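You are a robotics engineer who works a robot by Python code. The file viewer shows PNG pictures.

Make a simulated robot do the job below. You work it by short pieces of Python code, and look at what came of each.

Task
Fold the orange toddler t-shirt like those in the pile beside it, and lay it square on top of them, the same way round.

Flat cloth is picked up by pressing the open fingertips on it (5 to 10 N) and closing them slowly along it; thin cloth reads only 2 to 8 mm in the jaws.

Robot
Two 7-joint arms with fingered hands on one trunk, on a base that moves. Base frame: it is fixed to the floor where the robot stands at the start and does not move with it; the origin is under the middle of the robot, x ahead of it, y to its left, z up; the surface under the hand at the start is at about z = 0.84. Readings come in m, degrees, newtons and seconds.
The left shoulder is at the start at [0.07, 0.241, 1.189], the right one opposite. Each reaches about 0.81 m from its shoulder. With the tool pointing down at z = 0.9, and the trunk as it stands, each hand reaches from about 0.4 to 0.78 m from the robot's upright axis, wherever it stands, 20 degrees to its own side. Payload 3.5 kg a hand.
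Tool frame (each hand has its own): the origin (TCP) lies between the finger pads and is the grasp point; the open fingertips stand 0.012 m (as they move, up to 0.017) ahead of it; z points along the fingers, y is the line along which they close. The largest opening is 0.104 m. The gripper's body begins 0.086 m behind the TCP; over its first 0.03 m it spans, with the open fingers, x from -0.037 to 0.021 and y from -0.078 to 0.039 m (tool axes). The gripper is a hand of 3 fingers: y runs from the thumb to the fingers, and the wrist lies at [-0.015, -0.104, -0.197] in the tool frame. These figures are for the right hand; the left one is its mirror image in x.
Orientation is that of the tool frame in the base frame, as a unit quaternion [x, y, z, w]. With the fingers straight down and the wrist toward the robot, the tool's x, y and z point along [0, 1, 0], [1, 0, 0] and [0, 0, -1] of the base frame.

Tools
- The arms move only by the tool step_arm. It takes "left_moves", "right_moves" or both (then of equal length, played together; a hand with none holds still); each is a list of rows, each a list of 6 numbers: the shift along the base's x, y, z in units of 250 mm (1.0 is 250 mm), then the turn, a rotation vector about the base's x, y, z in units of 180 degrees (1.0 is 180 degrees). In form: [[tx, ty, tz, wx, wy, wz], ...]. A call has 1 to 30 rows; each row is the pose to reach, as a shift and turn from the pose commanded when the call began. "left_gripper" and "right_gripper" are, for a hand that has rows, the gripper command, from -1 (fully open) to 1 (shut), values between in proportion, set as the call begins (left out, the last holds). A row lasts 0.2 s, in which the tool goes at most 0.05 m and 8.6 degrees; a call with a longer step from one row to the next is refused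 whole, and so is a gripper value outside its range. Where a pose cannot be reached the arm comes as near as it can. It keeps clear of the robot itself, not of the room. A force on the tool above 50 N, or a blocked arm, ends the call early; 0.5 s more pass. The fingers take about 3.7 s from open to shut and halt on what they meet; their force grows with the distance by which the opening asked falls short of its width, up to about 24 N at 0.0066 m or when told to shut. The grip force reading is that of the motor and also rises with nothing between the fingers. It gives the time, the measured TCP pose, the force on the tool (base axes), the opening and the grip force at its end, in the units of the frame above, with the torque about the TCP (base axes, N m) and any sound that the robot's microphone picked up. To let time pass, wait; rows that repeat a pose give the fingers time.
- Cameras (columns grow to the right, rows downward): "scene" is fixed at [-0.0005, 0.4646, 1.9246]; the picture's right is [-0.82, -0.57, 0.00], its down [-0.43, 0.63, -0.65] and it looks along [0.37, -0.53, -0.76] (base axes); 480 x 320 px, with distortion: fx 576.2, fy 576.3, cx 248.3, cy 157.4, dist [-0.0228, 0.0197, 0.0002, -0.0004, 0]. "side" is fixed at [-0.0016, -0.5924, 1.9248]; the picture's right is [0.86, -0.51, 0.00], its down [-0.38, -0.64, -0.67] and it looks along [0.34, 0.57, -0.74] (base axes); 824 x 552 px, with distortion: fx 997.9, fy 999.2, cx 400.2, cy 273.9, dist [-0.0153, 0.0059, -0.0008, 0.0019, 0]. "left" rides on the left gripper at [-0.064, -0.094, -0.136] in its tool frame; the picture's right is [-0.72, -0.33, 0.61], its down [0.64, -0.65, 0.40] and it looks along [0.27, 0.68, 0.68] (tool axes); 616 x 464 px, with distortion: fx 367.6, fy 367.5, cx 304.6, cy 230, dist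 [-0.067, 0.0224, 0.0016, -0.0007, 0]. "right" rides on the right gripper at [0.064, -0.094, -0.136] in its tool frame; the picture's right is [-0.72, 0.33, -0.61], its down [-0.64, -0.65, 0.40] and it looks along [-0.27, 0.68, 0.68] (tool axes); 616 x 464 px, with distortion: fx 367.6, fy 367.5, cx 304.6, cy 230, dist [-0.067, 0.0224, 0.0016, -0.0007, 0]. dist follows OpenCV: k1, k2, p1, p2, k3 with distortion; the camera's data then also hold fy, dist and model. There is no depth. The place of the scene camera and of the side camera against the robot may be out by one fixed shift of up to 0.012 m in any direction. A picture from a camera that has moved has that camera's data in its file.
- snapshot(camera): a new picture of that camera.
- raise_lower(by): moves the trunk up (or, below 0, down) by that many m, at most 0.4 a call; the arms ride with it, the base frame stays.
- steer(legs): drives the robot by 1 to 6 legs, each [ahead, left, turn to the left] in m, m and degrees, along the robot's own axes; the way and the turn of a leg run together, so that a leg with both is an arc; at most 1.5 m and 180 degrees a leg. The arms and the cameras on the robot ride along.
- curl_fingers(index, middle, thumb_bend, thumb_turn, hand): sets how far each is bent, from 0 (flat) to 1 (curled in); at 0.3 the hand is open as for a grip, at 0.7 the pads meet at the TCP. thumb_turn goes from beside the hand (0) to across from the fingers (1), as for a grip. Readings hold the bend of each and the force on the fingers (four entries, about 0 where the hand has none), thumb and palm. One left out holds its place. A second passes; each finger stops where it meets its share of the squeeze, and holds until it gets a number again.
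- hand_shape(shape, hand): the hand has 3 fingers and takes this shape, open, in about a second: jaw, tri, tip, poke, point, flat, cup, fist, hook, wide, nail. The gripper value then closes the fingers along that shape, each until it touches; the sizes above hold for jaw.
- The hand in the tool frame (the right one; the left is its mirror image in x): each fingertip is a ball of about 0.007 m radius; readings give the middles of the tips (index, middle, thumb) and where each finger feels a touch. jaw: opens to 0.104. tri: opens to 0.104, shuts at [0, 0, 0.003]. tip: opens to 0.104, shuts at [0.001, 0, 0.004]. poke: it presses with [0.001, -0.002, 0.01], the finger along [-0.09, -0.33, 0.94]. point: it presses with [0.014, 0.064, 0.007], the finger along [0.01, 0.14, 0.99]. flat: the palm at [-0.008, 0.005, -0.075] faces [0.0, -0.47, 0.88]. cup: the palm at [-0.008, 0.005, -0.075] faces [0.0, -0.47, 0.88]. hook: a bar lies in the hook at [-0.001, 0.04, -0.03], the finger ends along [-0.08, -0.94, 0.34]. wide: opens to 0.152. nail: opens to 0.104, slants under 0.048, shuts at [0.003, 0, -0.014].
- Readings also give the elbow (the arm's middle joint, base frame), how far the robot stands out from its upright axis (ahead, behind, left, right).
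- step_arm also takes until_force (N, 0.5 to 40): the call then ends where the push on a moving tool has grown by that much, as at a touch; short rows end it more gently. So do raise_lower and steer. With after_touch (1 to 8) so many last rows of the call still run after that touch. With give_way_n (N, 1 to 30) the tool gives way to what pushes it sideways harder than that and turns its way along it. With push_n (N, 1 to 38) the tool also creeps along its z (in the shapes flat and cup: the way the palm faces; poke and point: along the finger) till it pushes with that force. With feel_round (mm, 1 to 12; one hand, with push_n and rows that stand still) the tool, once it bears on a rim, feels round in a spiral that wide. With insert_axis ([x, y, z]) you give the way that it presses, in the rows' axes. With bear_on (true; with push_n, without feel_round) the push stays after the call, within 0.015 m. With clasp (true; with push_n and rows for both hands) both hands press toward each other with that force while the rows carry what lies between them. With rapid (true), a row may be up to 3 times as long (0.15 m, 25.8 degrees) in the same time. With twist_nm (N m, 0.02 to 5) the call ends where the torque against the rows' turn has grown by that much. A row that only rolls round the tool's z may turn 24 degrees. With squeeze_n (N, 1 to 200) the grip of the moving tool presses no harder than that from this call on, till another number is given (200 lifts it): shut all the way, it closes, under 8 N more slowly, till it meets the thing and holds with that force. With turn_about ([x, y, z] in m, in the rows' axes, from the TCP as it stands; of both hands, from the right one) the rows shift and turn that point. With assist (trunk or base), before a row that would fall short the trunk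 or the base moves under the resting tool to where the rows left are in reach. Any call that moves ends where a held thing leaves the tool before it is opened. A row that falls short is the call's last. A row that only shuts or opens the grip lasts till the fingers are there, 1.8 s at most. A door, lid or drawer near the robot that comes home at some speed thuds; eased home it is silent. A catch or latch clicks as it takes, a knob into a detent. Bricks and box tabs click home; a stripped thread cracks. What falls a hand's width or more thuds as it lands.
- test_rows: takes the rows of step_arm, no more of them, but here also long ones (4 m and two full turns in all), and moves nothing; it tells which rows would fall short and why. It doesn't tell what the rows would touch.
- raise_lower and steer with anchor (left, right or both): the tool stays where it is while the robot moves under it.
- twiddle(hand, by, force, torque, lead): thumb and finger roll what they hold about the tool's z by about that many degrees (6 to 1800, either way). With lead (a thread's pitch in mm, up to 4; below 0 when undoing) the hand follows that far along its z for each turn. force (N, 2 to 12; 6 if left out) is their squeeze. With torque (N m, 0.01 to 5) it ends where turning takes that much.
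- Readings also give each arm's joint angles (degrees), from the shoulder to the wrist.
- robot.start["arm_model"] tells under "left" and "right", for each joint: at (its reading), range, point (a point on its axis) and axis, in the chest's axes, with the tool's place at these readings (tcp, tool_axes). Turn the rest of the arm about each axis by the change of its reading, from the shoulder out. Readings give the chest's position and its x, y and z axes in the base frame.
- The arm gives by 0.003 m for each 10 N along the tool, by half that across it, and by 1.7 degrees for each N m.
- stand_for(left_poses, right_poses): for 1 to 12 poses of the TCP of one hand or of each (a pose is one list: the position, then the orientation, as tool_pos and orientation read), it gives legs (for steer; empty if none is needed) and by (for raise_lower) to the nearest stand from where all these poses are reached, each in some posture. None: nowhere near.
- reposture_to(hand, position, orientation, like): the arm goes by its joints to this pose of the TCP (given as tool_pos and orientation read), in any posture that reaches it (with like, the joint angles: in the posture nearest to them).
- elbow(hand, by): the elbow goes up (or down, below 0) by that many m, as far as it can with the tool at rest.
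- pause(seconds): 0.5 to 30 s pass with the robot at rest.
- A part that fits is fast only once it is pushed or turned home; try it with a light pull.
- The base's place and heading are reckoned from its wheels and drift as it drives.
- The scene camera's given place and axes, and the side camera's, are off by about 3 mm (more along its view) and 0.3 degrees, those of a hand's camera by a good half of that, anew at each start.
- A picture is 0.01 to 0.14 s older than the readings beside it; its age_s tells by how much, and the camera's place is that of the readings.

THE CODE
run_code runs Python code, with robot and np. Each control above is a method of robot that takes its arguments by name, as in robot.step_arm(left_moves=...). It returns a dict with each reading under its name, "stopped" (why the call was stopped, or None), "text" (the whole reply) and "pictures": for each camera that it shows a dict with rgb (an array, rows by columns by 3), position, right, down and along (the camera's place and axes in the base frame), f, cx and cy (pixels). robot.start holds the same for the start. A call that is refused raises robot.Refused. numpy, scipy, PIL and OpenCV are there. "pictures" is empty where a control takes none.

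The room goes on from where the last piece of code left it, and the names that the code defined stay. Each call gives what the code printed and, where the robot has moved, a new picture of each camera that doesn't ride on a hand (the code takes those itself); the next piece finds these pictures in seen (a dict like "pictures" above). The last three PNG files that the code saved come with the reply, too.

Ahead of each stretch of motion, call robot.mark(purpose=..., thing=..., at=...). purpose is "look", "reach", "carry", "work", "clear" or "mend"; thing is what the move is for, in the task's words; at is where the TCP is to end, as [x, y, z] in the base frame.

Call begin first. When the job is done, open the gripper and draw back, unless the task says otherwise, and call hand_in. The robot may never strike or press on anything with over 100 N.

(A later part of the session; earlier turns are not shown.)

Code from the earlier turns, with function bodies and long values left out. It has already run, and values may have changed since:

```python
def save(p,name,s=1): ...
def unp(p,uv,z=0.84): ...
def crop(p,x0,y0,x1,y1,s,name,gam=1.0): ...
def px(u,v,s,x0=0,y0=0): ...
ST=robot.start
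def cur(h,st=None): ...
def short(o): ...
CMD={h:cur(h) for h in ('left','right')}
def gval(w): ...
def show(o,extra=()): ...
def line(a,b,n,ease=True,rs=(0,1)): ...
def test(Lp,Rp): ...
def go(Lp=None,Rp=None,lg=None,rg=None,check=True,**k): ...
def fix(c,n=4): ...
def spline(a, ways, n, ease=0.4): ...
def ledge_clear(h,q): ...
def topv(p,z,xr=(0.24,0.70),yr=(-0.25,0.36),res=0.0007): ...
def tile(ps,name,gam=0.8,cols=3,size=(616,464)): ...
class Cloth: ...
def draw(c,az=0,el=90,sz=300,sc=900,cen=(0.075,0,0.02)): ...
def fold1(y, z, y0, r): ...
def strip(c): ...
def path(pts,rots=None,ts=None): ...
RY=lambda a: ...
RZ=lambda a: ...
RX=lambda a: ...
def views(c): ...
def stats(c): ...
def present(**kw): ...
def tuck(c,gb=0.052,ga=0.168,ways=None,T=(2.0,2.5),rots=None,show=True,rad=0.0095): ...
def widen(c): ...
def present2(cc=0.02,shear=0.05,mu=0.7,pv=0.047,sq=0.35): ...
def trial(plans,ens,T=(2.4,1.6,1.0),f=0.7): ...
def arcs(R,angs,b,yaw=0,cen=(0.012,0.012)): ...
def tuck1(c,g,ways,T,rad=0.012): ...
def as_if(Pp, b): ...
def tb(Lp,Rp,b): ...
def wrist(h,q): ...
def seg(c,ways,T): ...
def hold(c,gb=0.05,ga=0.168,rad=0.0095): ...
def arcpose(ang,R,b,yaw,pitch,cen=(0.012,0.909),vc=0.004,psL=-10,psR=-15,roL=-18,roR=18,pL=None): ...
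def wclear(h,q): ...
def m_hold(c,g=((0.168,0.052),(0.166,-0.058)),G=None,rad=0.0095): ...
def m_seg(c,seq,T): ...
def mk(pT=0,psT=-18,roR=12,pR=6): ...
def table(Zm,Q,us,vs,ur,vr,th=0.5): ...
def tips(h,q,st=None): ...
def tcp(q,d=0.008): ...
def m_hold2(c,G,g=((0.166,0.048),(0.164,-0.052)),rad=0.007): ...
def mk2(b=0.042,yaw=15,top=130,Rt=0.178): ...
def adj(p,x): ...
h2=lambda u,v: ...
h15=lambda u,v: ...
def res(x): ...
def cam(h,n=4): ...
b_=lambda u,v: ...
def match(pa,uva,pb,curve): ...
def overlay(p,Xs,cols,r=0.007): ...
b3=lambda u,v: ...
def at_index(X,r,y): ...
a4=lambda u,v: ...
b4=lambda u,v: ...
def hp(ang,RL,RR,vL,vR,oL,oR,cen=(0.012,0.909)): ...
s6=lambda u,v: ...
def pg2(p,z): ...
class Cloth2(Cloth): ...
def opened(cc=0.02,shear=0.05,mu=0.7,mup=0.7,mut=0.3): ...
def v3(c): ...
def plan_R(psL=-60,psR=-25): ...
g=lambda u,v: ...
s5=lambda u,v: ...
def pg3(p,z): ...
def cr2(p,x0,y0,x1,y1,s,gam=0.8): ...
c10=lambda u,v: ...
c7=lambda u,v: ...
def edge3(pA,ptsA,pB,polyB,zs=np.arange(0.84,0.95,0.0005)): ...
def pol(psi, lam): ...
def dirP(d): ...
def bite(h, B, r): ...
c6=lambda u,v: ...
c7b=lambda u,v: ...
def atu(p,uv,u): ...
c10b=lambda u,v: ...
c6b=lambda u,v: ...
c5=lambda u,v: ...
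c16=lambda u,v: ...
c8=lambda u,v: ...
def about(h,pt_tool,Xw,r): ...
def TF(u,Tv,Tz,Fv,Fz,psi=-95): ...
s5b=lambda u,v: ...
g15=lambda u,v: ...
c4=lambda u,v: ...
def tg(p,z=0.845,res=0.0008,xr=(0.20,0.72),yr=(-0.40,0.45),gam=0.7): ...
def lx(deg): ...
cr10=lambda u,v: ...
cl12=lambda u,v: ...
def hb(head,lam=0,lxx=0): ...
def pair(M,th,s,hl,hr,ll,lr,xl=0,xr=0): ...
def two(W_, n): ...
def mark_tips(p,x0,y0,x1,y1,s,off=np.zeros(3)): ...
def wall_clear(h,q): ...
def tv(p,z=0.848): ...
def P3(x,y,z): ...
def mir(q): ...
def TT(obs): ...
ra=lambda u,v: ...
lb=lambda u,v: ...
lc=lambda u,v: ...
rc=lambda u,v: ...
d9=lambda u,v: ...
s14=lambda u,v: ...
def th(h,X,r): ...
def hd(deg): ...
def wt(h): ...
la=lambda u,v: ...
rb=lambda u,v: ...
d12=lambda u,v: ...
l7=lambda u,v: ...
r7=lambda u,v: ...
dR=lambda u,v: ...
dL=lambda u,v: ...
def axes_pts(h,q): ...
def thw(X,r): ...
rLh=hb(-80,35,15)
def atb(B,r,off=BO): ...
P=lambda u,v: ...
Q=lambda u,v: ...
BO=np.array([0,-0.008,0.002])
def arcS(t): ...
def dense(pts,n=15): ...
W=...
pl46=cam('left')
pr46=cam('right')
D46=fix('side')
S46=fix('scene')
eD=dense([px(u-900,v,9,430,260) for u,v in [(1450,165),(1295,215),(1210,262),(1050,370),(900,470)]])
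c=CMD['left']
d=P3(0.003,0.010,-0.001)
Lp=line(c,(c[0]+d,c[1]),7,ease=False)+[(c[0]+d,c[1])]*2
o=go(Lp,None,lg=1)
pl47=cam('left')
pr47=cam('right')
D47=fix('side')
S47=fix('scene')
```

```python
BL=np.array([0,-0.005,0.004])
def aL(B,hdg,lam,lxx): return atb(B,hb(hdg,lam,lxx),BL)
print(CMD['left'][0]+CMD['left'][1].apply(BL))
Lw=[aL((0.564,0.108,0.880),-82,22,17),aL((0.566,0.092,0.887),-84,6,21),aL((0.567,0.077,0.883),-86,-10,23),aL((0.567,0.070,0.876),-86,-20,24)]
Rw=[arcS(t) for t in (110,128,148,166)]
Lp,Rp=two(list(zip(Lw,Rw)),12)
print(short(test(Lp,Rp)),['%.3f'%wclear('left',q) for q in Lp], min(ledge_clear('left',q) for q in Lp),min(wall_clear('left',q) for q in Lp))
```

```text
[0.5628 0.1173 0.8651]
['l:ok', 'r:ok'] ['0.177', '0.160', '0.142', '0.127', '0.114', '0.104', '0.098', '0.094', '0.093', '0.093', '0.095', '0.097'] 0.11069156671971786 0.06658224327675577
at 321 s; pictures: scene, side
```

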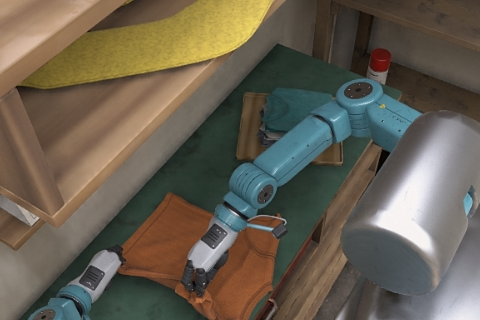

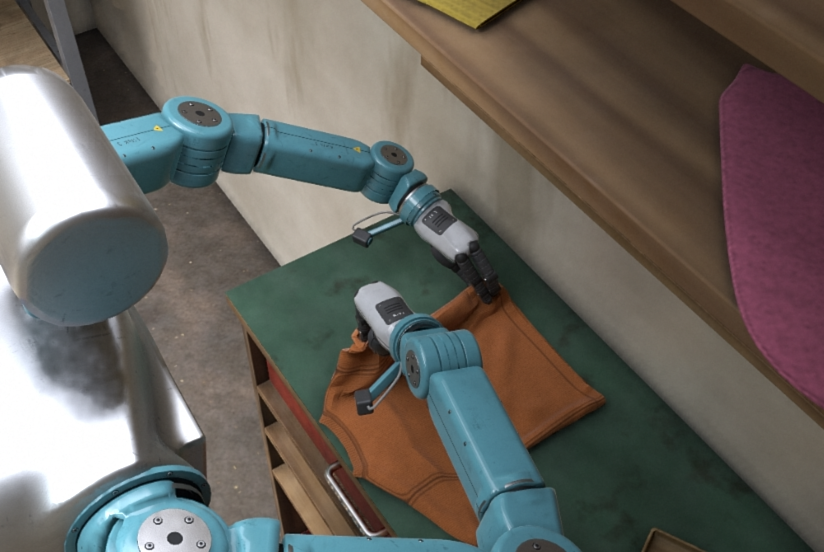

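```python
robot.mark(purpose='work',thing='fold the left side of the orange t-shirt in',at=[float(x) for x in Rw[-1][0]])
o=go(Lp,Rp); show(o)
def snapall(k):
    g=globals(); g['pl%d'%k]=cam('left'); g['pr%d'%k]=cam('right'); g['D%d'%k]=fix('side'); g['S%d'%k]=fix('scene')
    save(np.hstack([cr2(g['pl%d'%k],0,0,616,464,1),cr2(g['pr%d'%k],0,0,616,464,1)]),'b.png',1.5)
    save(np.hstack([tv(g['D%d'%k],0.855),tv(g['S%d'%k],0.855)[:,100:]]),'a.png')
snapall(48)
```

```text
t 323.5 stopped None
left [0.5668, 0.064, 0.8783] F [1.1, 1.1, 1.1] open 0.0 gf 24.6 ff [0.1, 0.0, 0.0, 0.1, 0.0, 0.1] tips [[-0.0072, 0.0024, 0.004], [0.008, 0.0012, 0.003], [-0.0001, -0.0086, 0.0035]]
right [0.3652, 0.0337, 0.8843] F [0.1, 1.2, 1.3] open 0.0 gf 24.3 ff [0.1, 0.1, 0.0, 0.0, 0.0, 0.0] tips [[0.0061, -0.0027, 0.0032], [-0.0113, -0.0014, 0.0029], [-0.0006, -0.0128, 0.0021]]
at 324 s; pictures: scene, side, b.png, a.png
```

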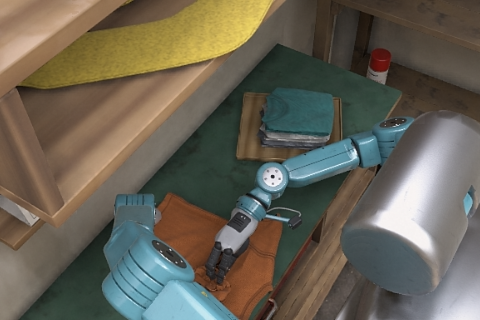

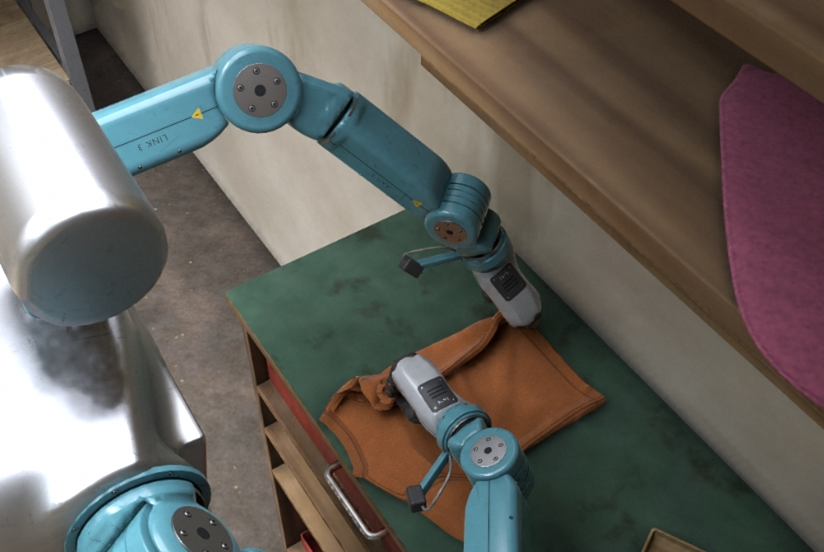

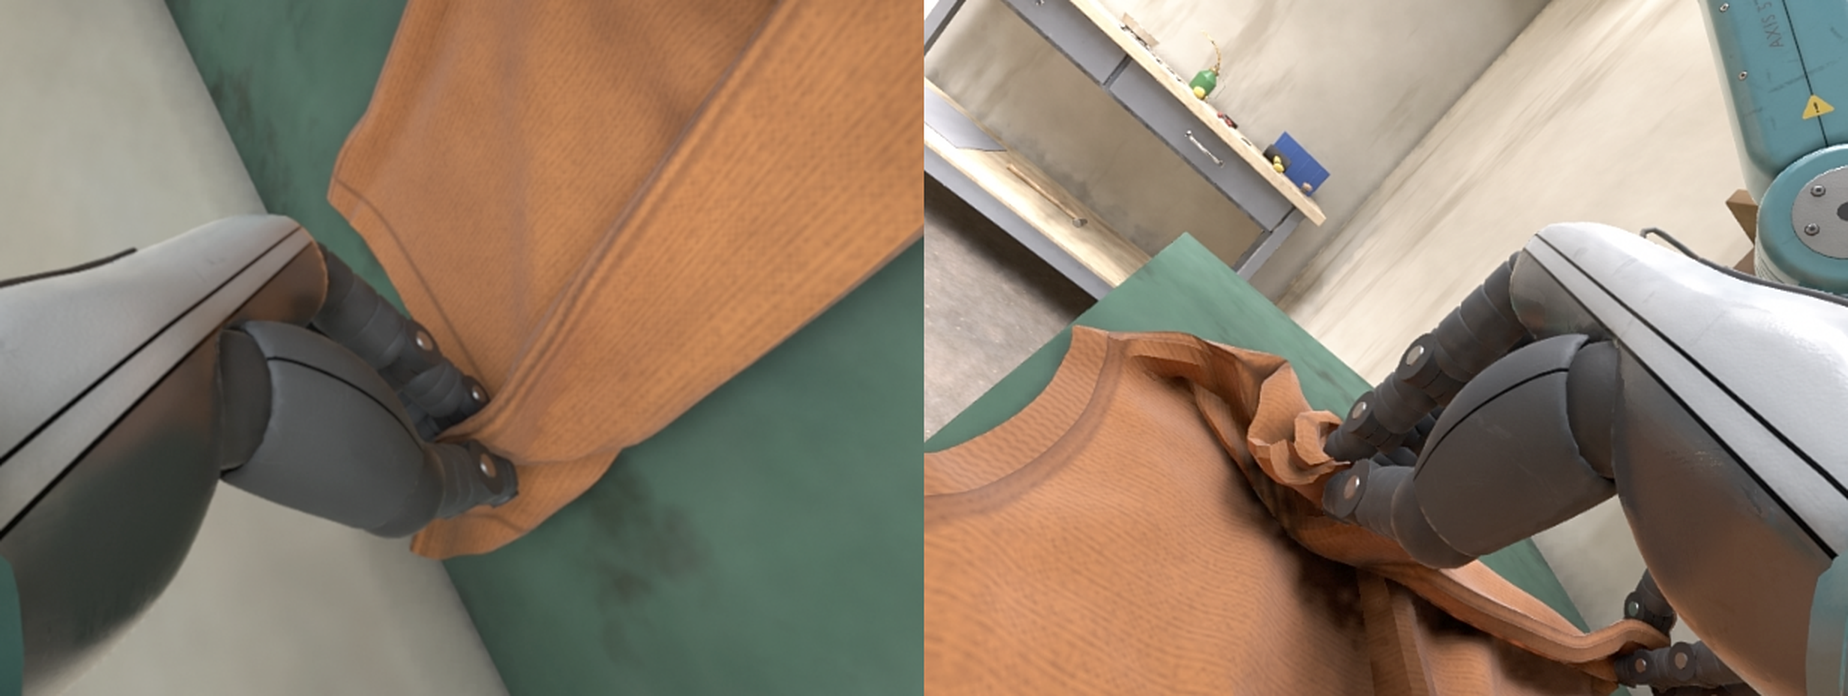

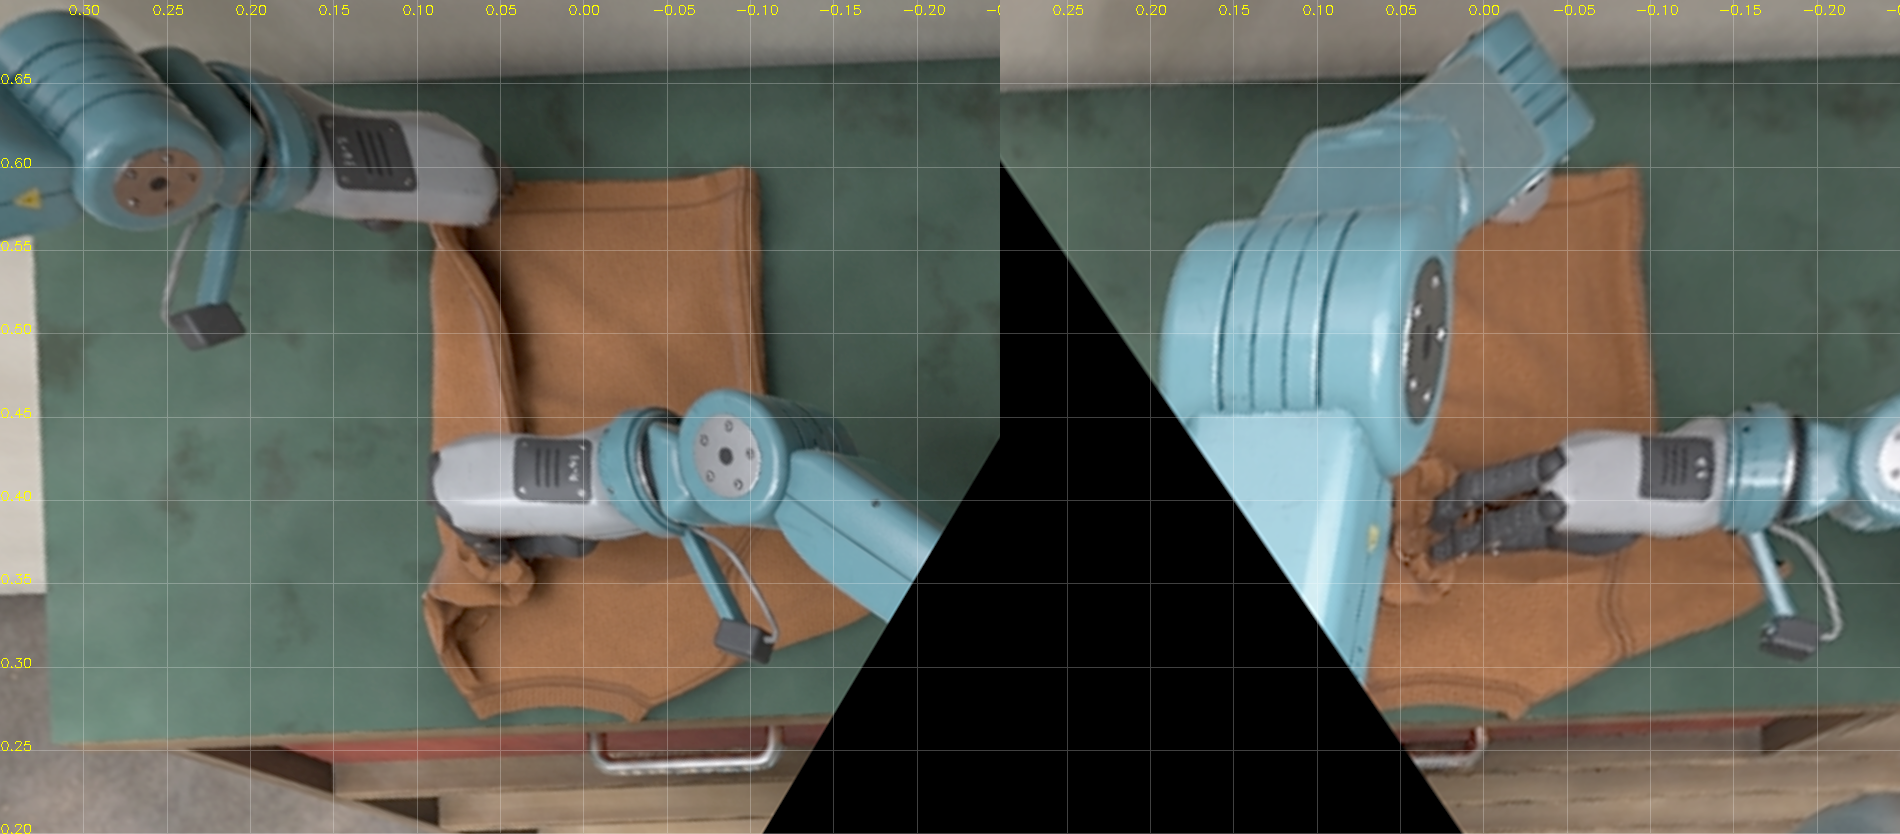

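```python
save(cr2(D48,310,330,450,440,12),'c.png')
crop(pr48,80,190,340,400,6,'a.png',0.8)
for q in [(622,449),(750,368),(920,240),(535,530)]: print(np.round(unp(pl48,[px(*q,1.5)],0.85)[0],4),np.round(unp(pl48,[px(*q,1.5)],0.856)[0],4))
```

```text
[0.5364 0.0868 0.85  ] [0.5324 0.0875 0.856 ]
[0.4905 0.0889 0.85  ] [0.4883 0.0895 0.856 ]
[0.4458 0.0878 0.85  ] [0.4455 0.0884 0.856 ]
[0.5863 0.0925 0.85  ] [0.5803 0.0929 0.856 ]
at 324 s; pictures: c.png, a.png
```

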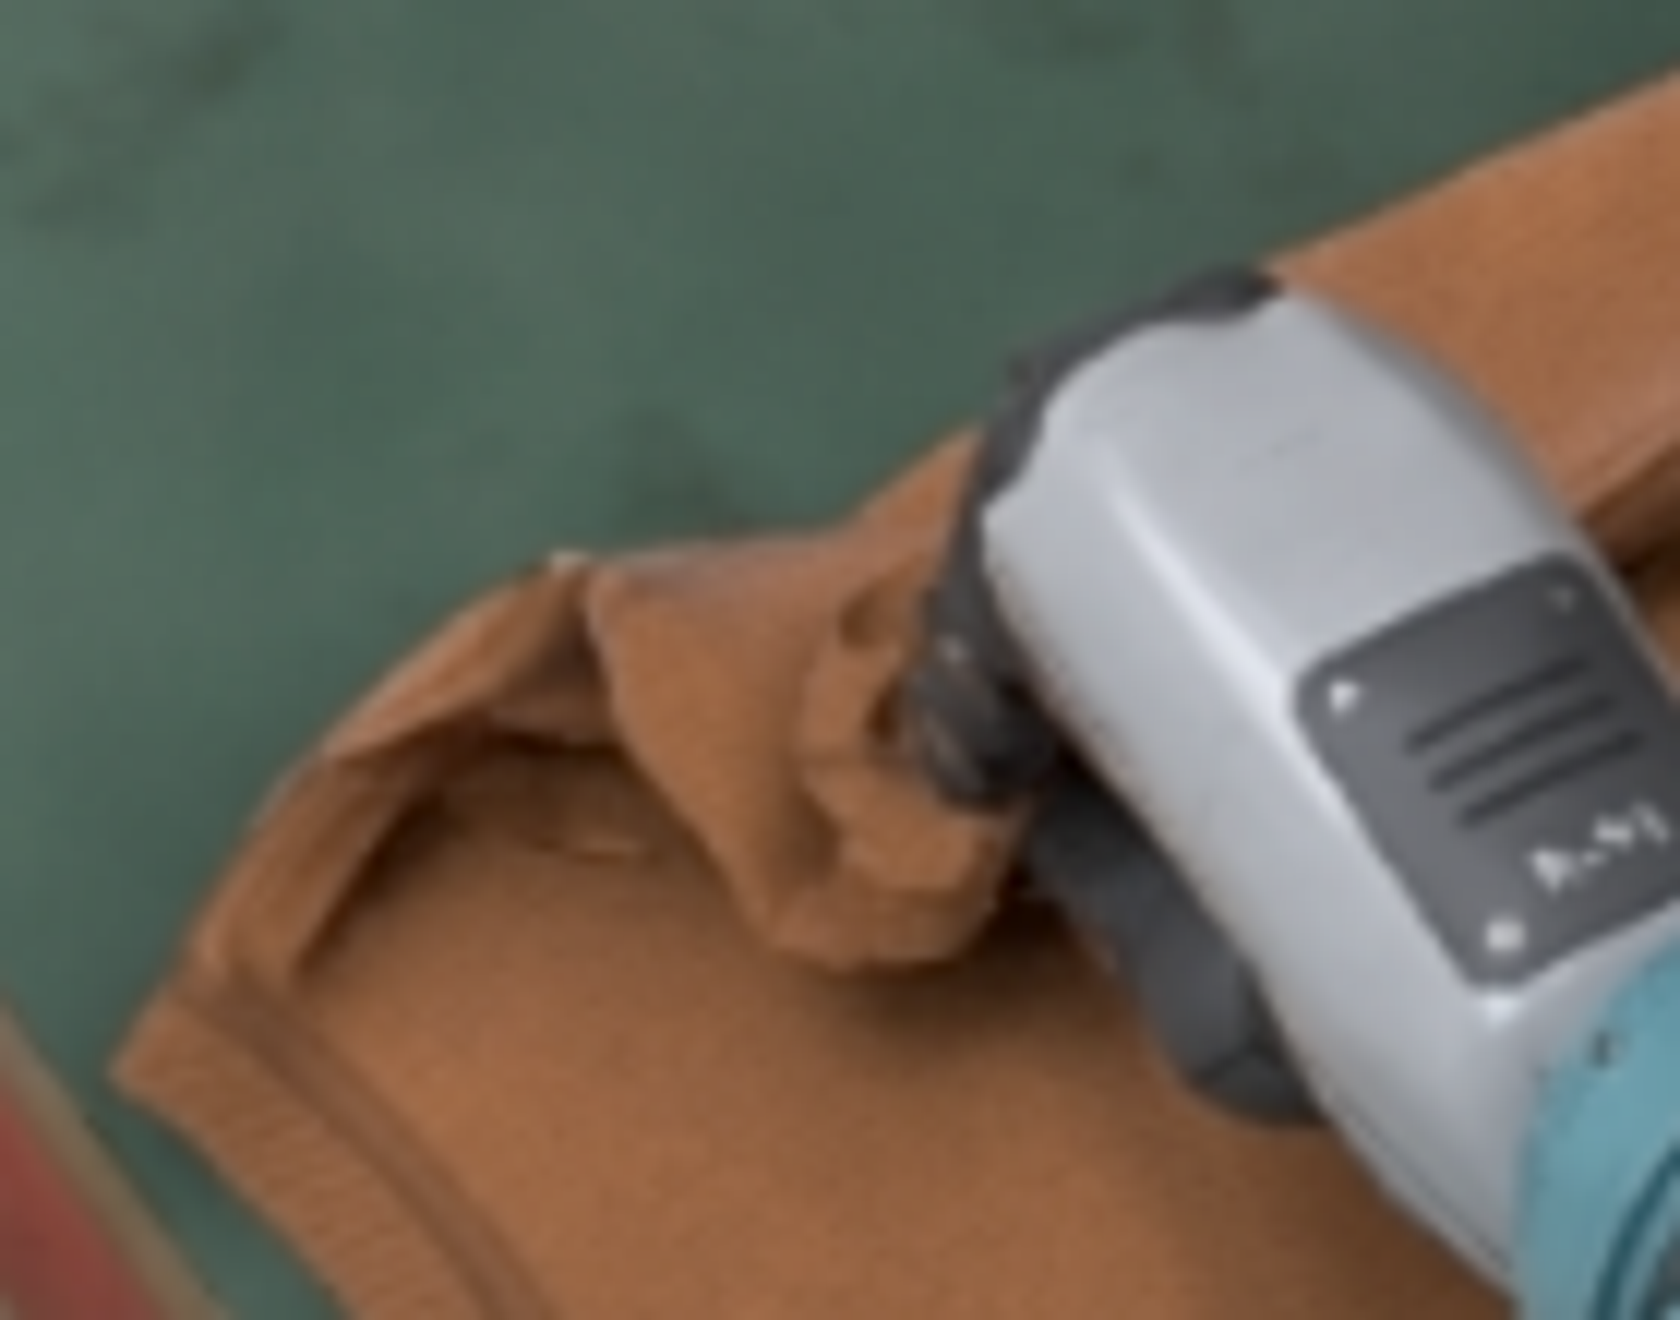

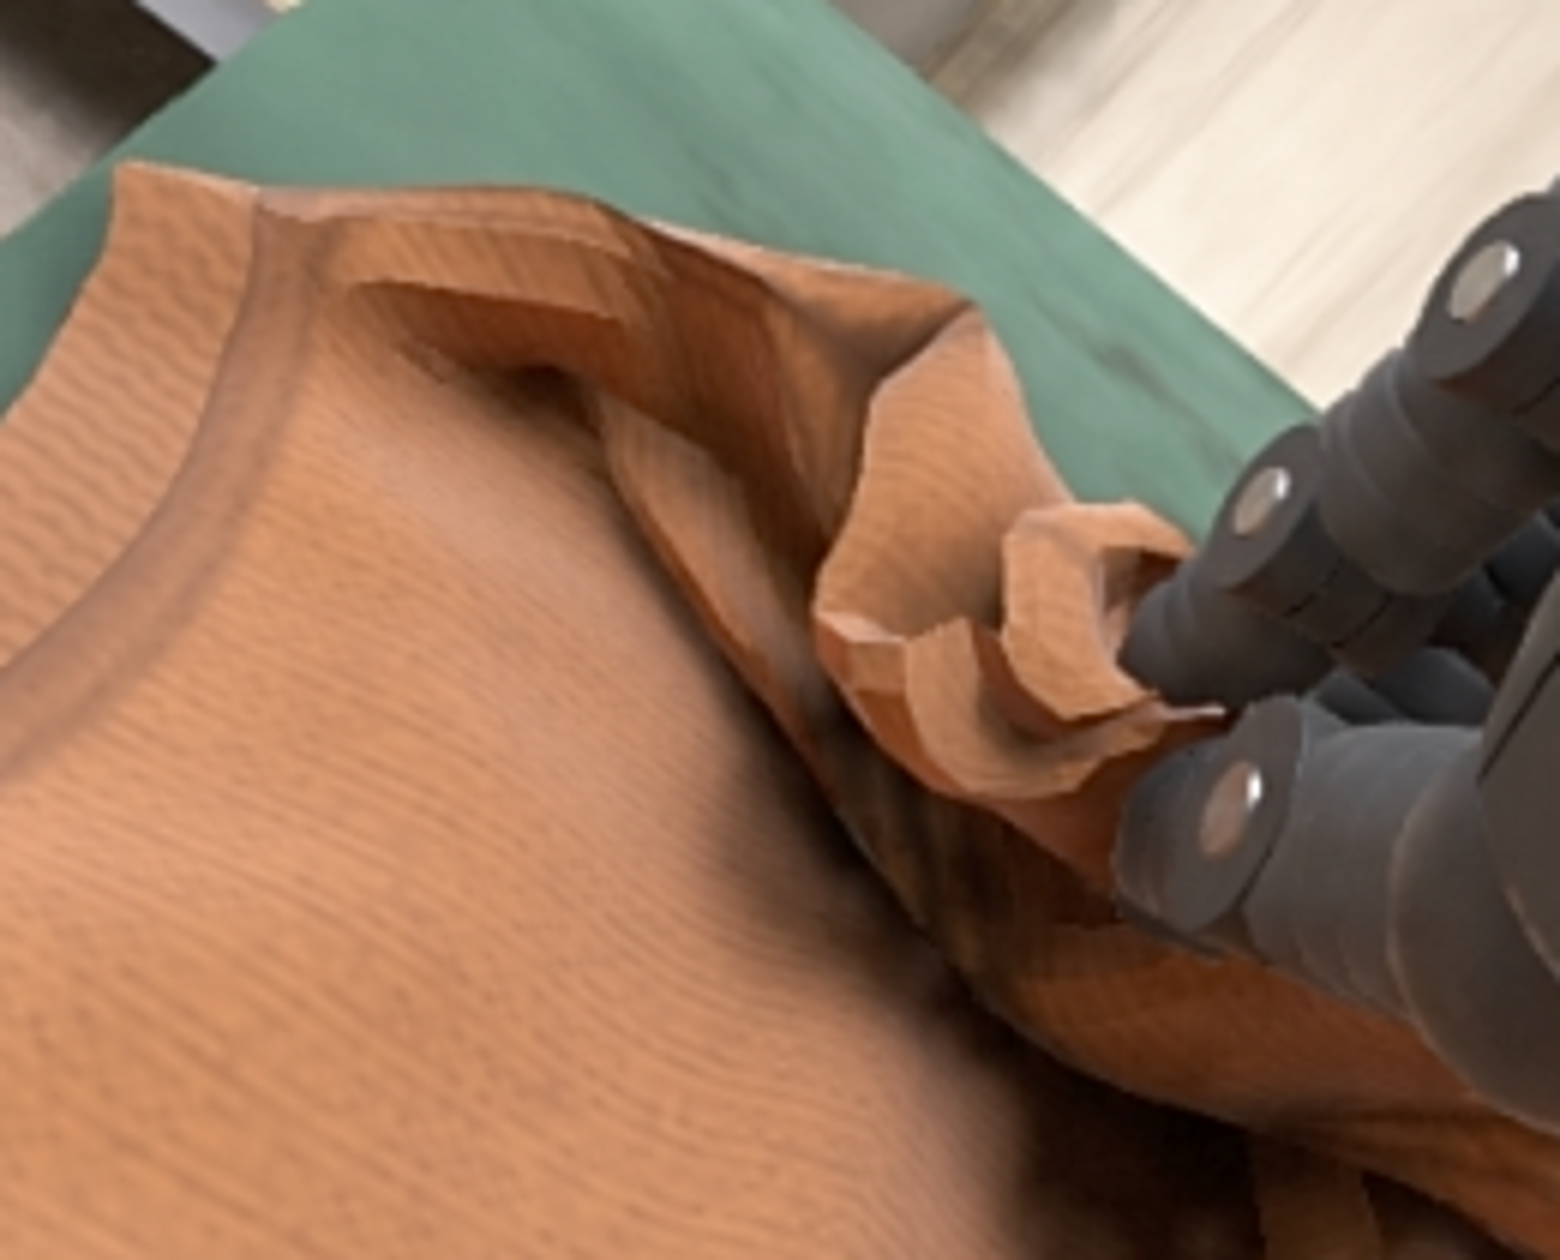

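```python
Ld=aL((0.567,0.071,0.868),-86,-18,24); Rd=atb((0.366,0.026,0.871),hb(88,38),BO)
Lp,Rp=two([(Ld,Rd)],2)
o=go(Lp,Rp)
robot.mark(purpose='clear',thing='left flap of the orange t-shirt',at=[0.565,0.0,0.895])
o=go([Ld]*3,[Rd]*3,lg=gval(0.022),rg=gval(0.022)); show(o); print(wt('left'),wt('right'))
snapall(49)
```

```text
t 325.9 stopped None
left [0.5665, 0.0649, 0.8708] F [0.7, 0.7, 1.0] open 0.0225 gf 0.1 ff [0.0, 0.1, 0.1, 0.1, 0.0, 0.0] tips [[-0.0063, 0.0179, 0.004], [0.0112, 0.0174, 0.0037], [0.0001, -0.0193, 0.0025]]
right [0.3668, 0.0316, 0.8754] F [0.2, 1.2, 1.7] open 0.022 gf 0.1 ff [0.0, 0.0, 0.0, 0.0, 0.0, 0.1] tips [[0.0065, 0.0182, 0.0042], [-0.0105, 0.0186, 0.0032], [-0.0004, -0.0198, 0.0024]]
[array([0.5655, 0.0487, 0.8602]), array([0.5812, 0.0502, 0.8677]), array([0.564 , 0.084 , 0.8736])] [array([0.3609, 0.0487, 0.8833]), array([0.3779, 0.0478, 0.8844]), array([0.3667, 0.0175, 0.8613])]
at 326 s; pictures: scene, side, b.png, a.png
```

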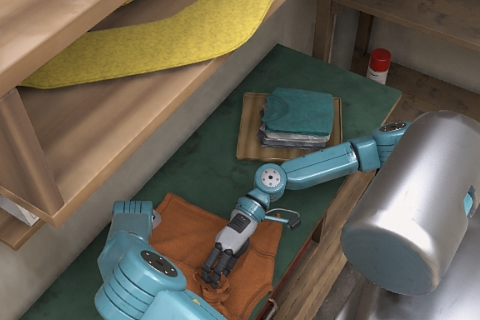

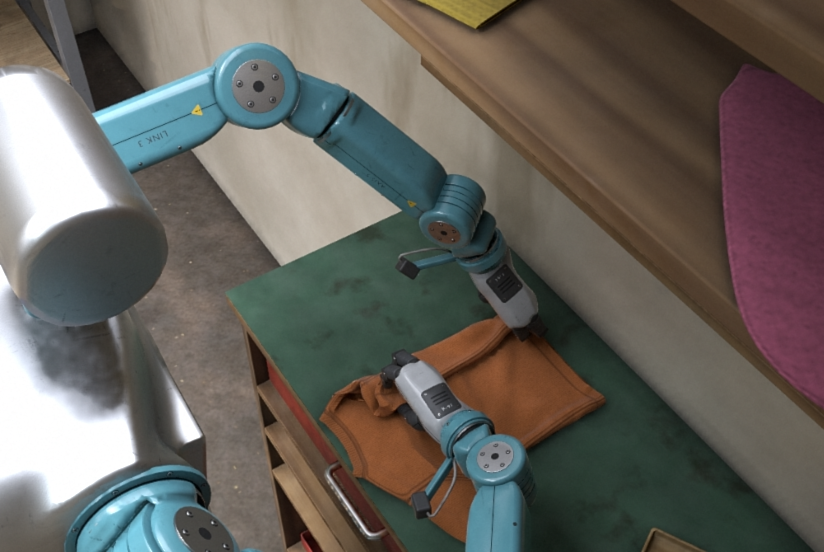

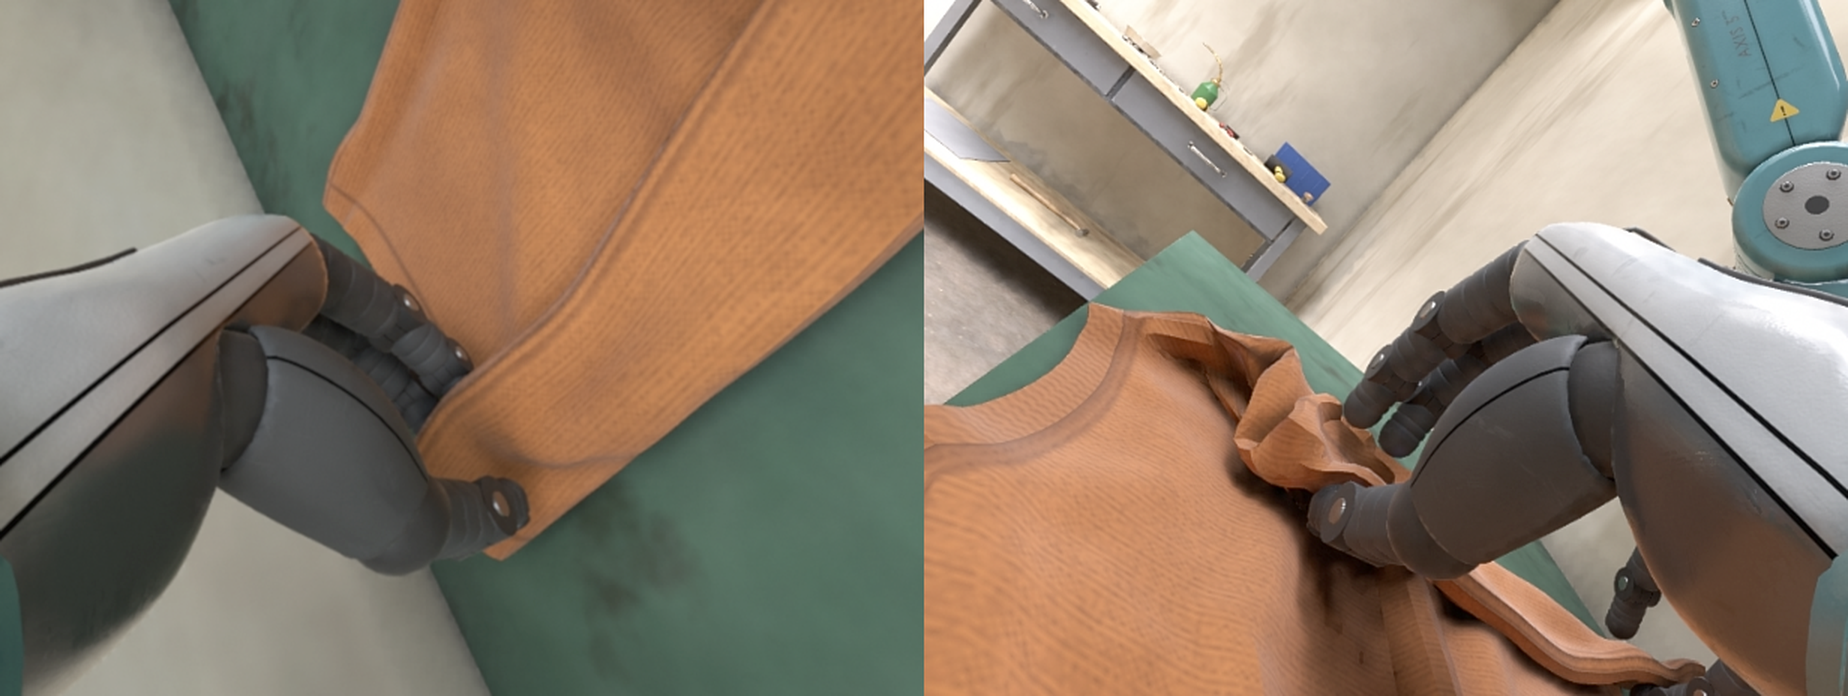

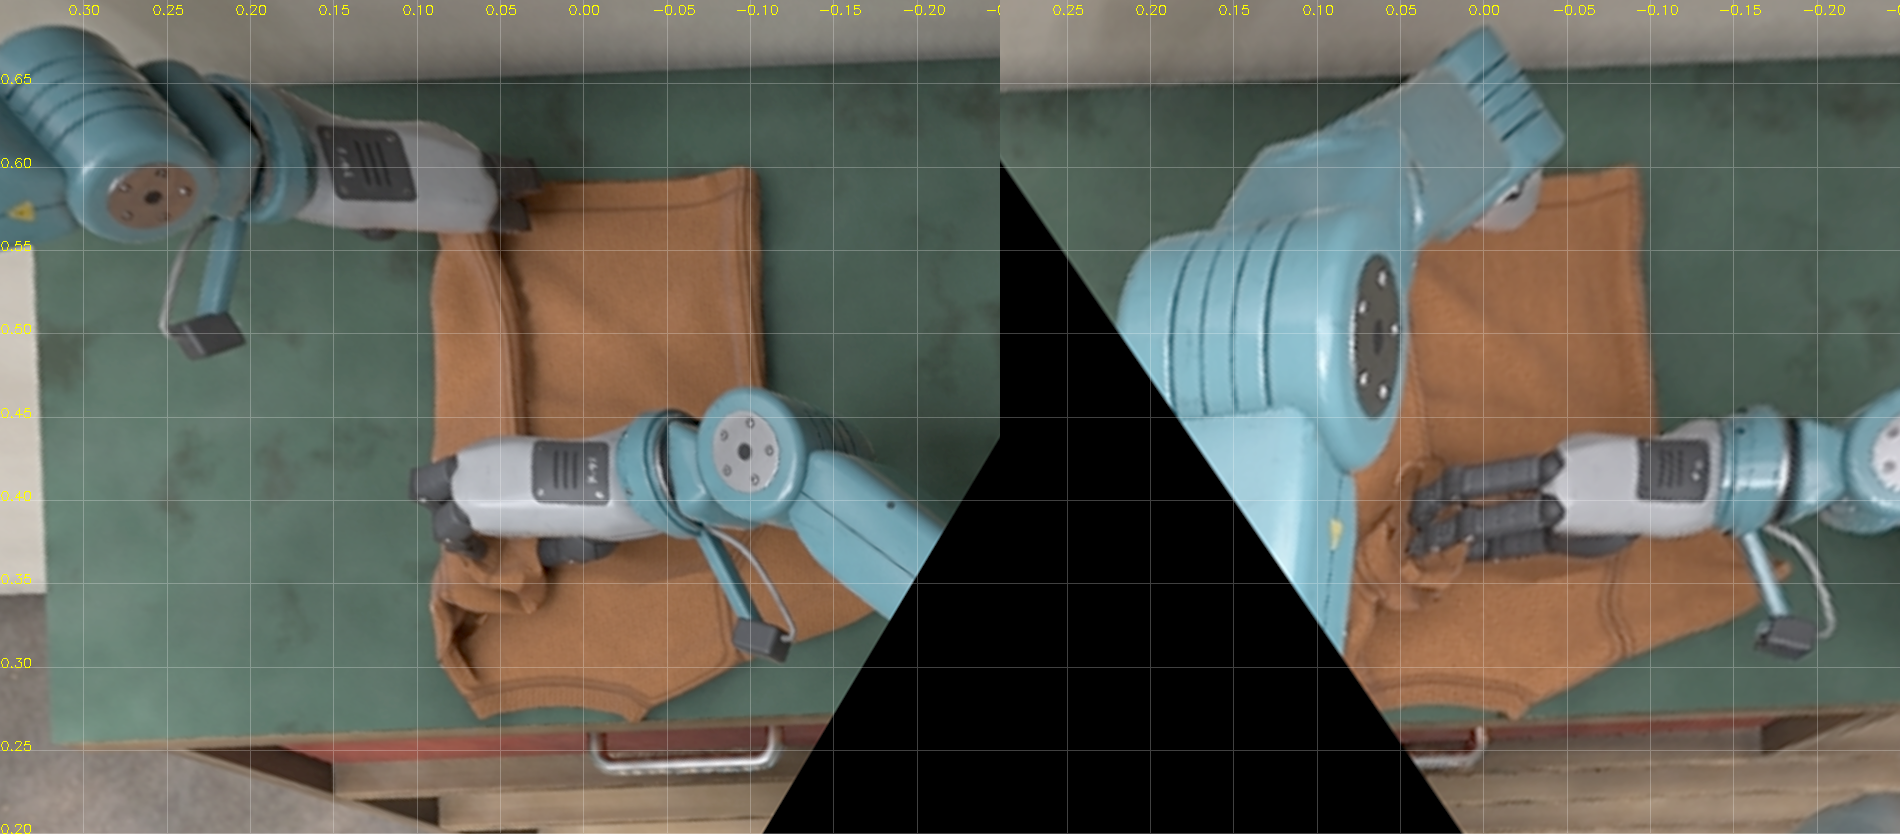

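```python
Lw=[th('left',(0.567,0.066,0.872),hb(-86,-10,24)),th('left',(0.567,0.045,0.868),hb(-86,0,22)),th('left',(0.567,0.022,0.868),hb(-86,6,20)),th('left',(0.560,0.008,0.890),hb(-86,10,20))]
Lp=spline(CMD['left'],Lw,9)
print(short(test(Lp,None)),min(wclear('left',q) for q in Lp))
o=go(Lp,None)
snapall(50)
save(np.hstack([cr2(pr50,160,190,340,370,5),cr2(D50,335,355,425,445,10)]),'c.png')
```

```text
['l:ok', 'r:ok'] 0.10378969803175088
at 328 s; pictures: scene, side, b.png, a.png, c.png
```

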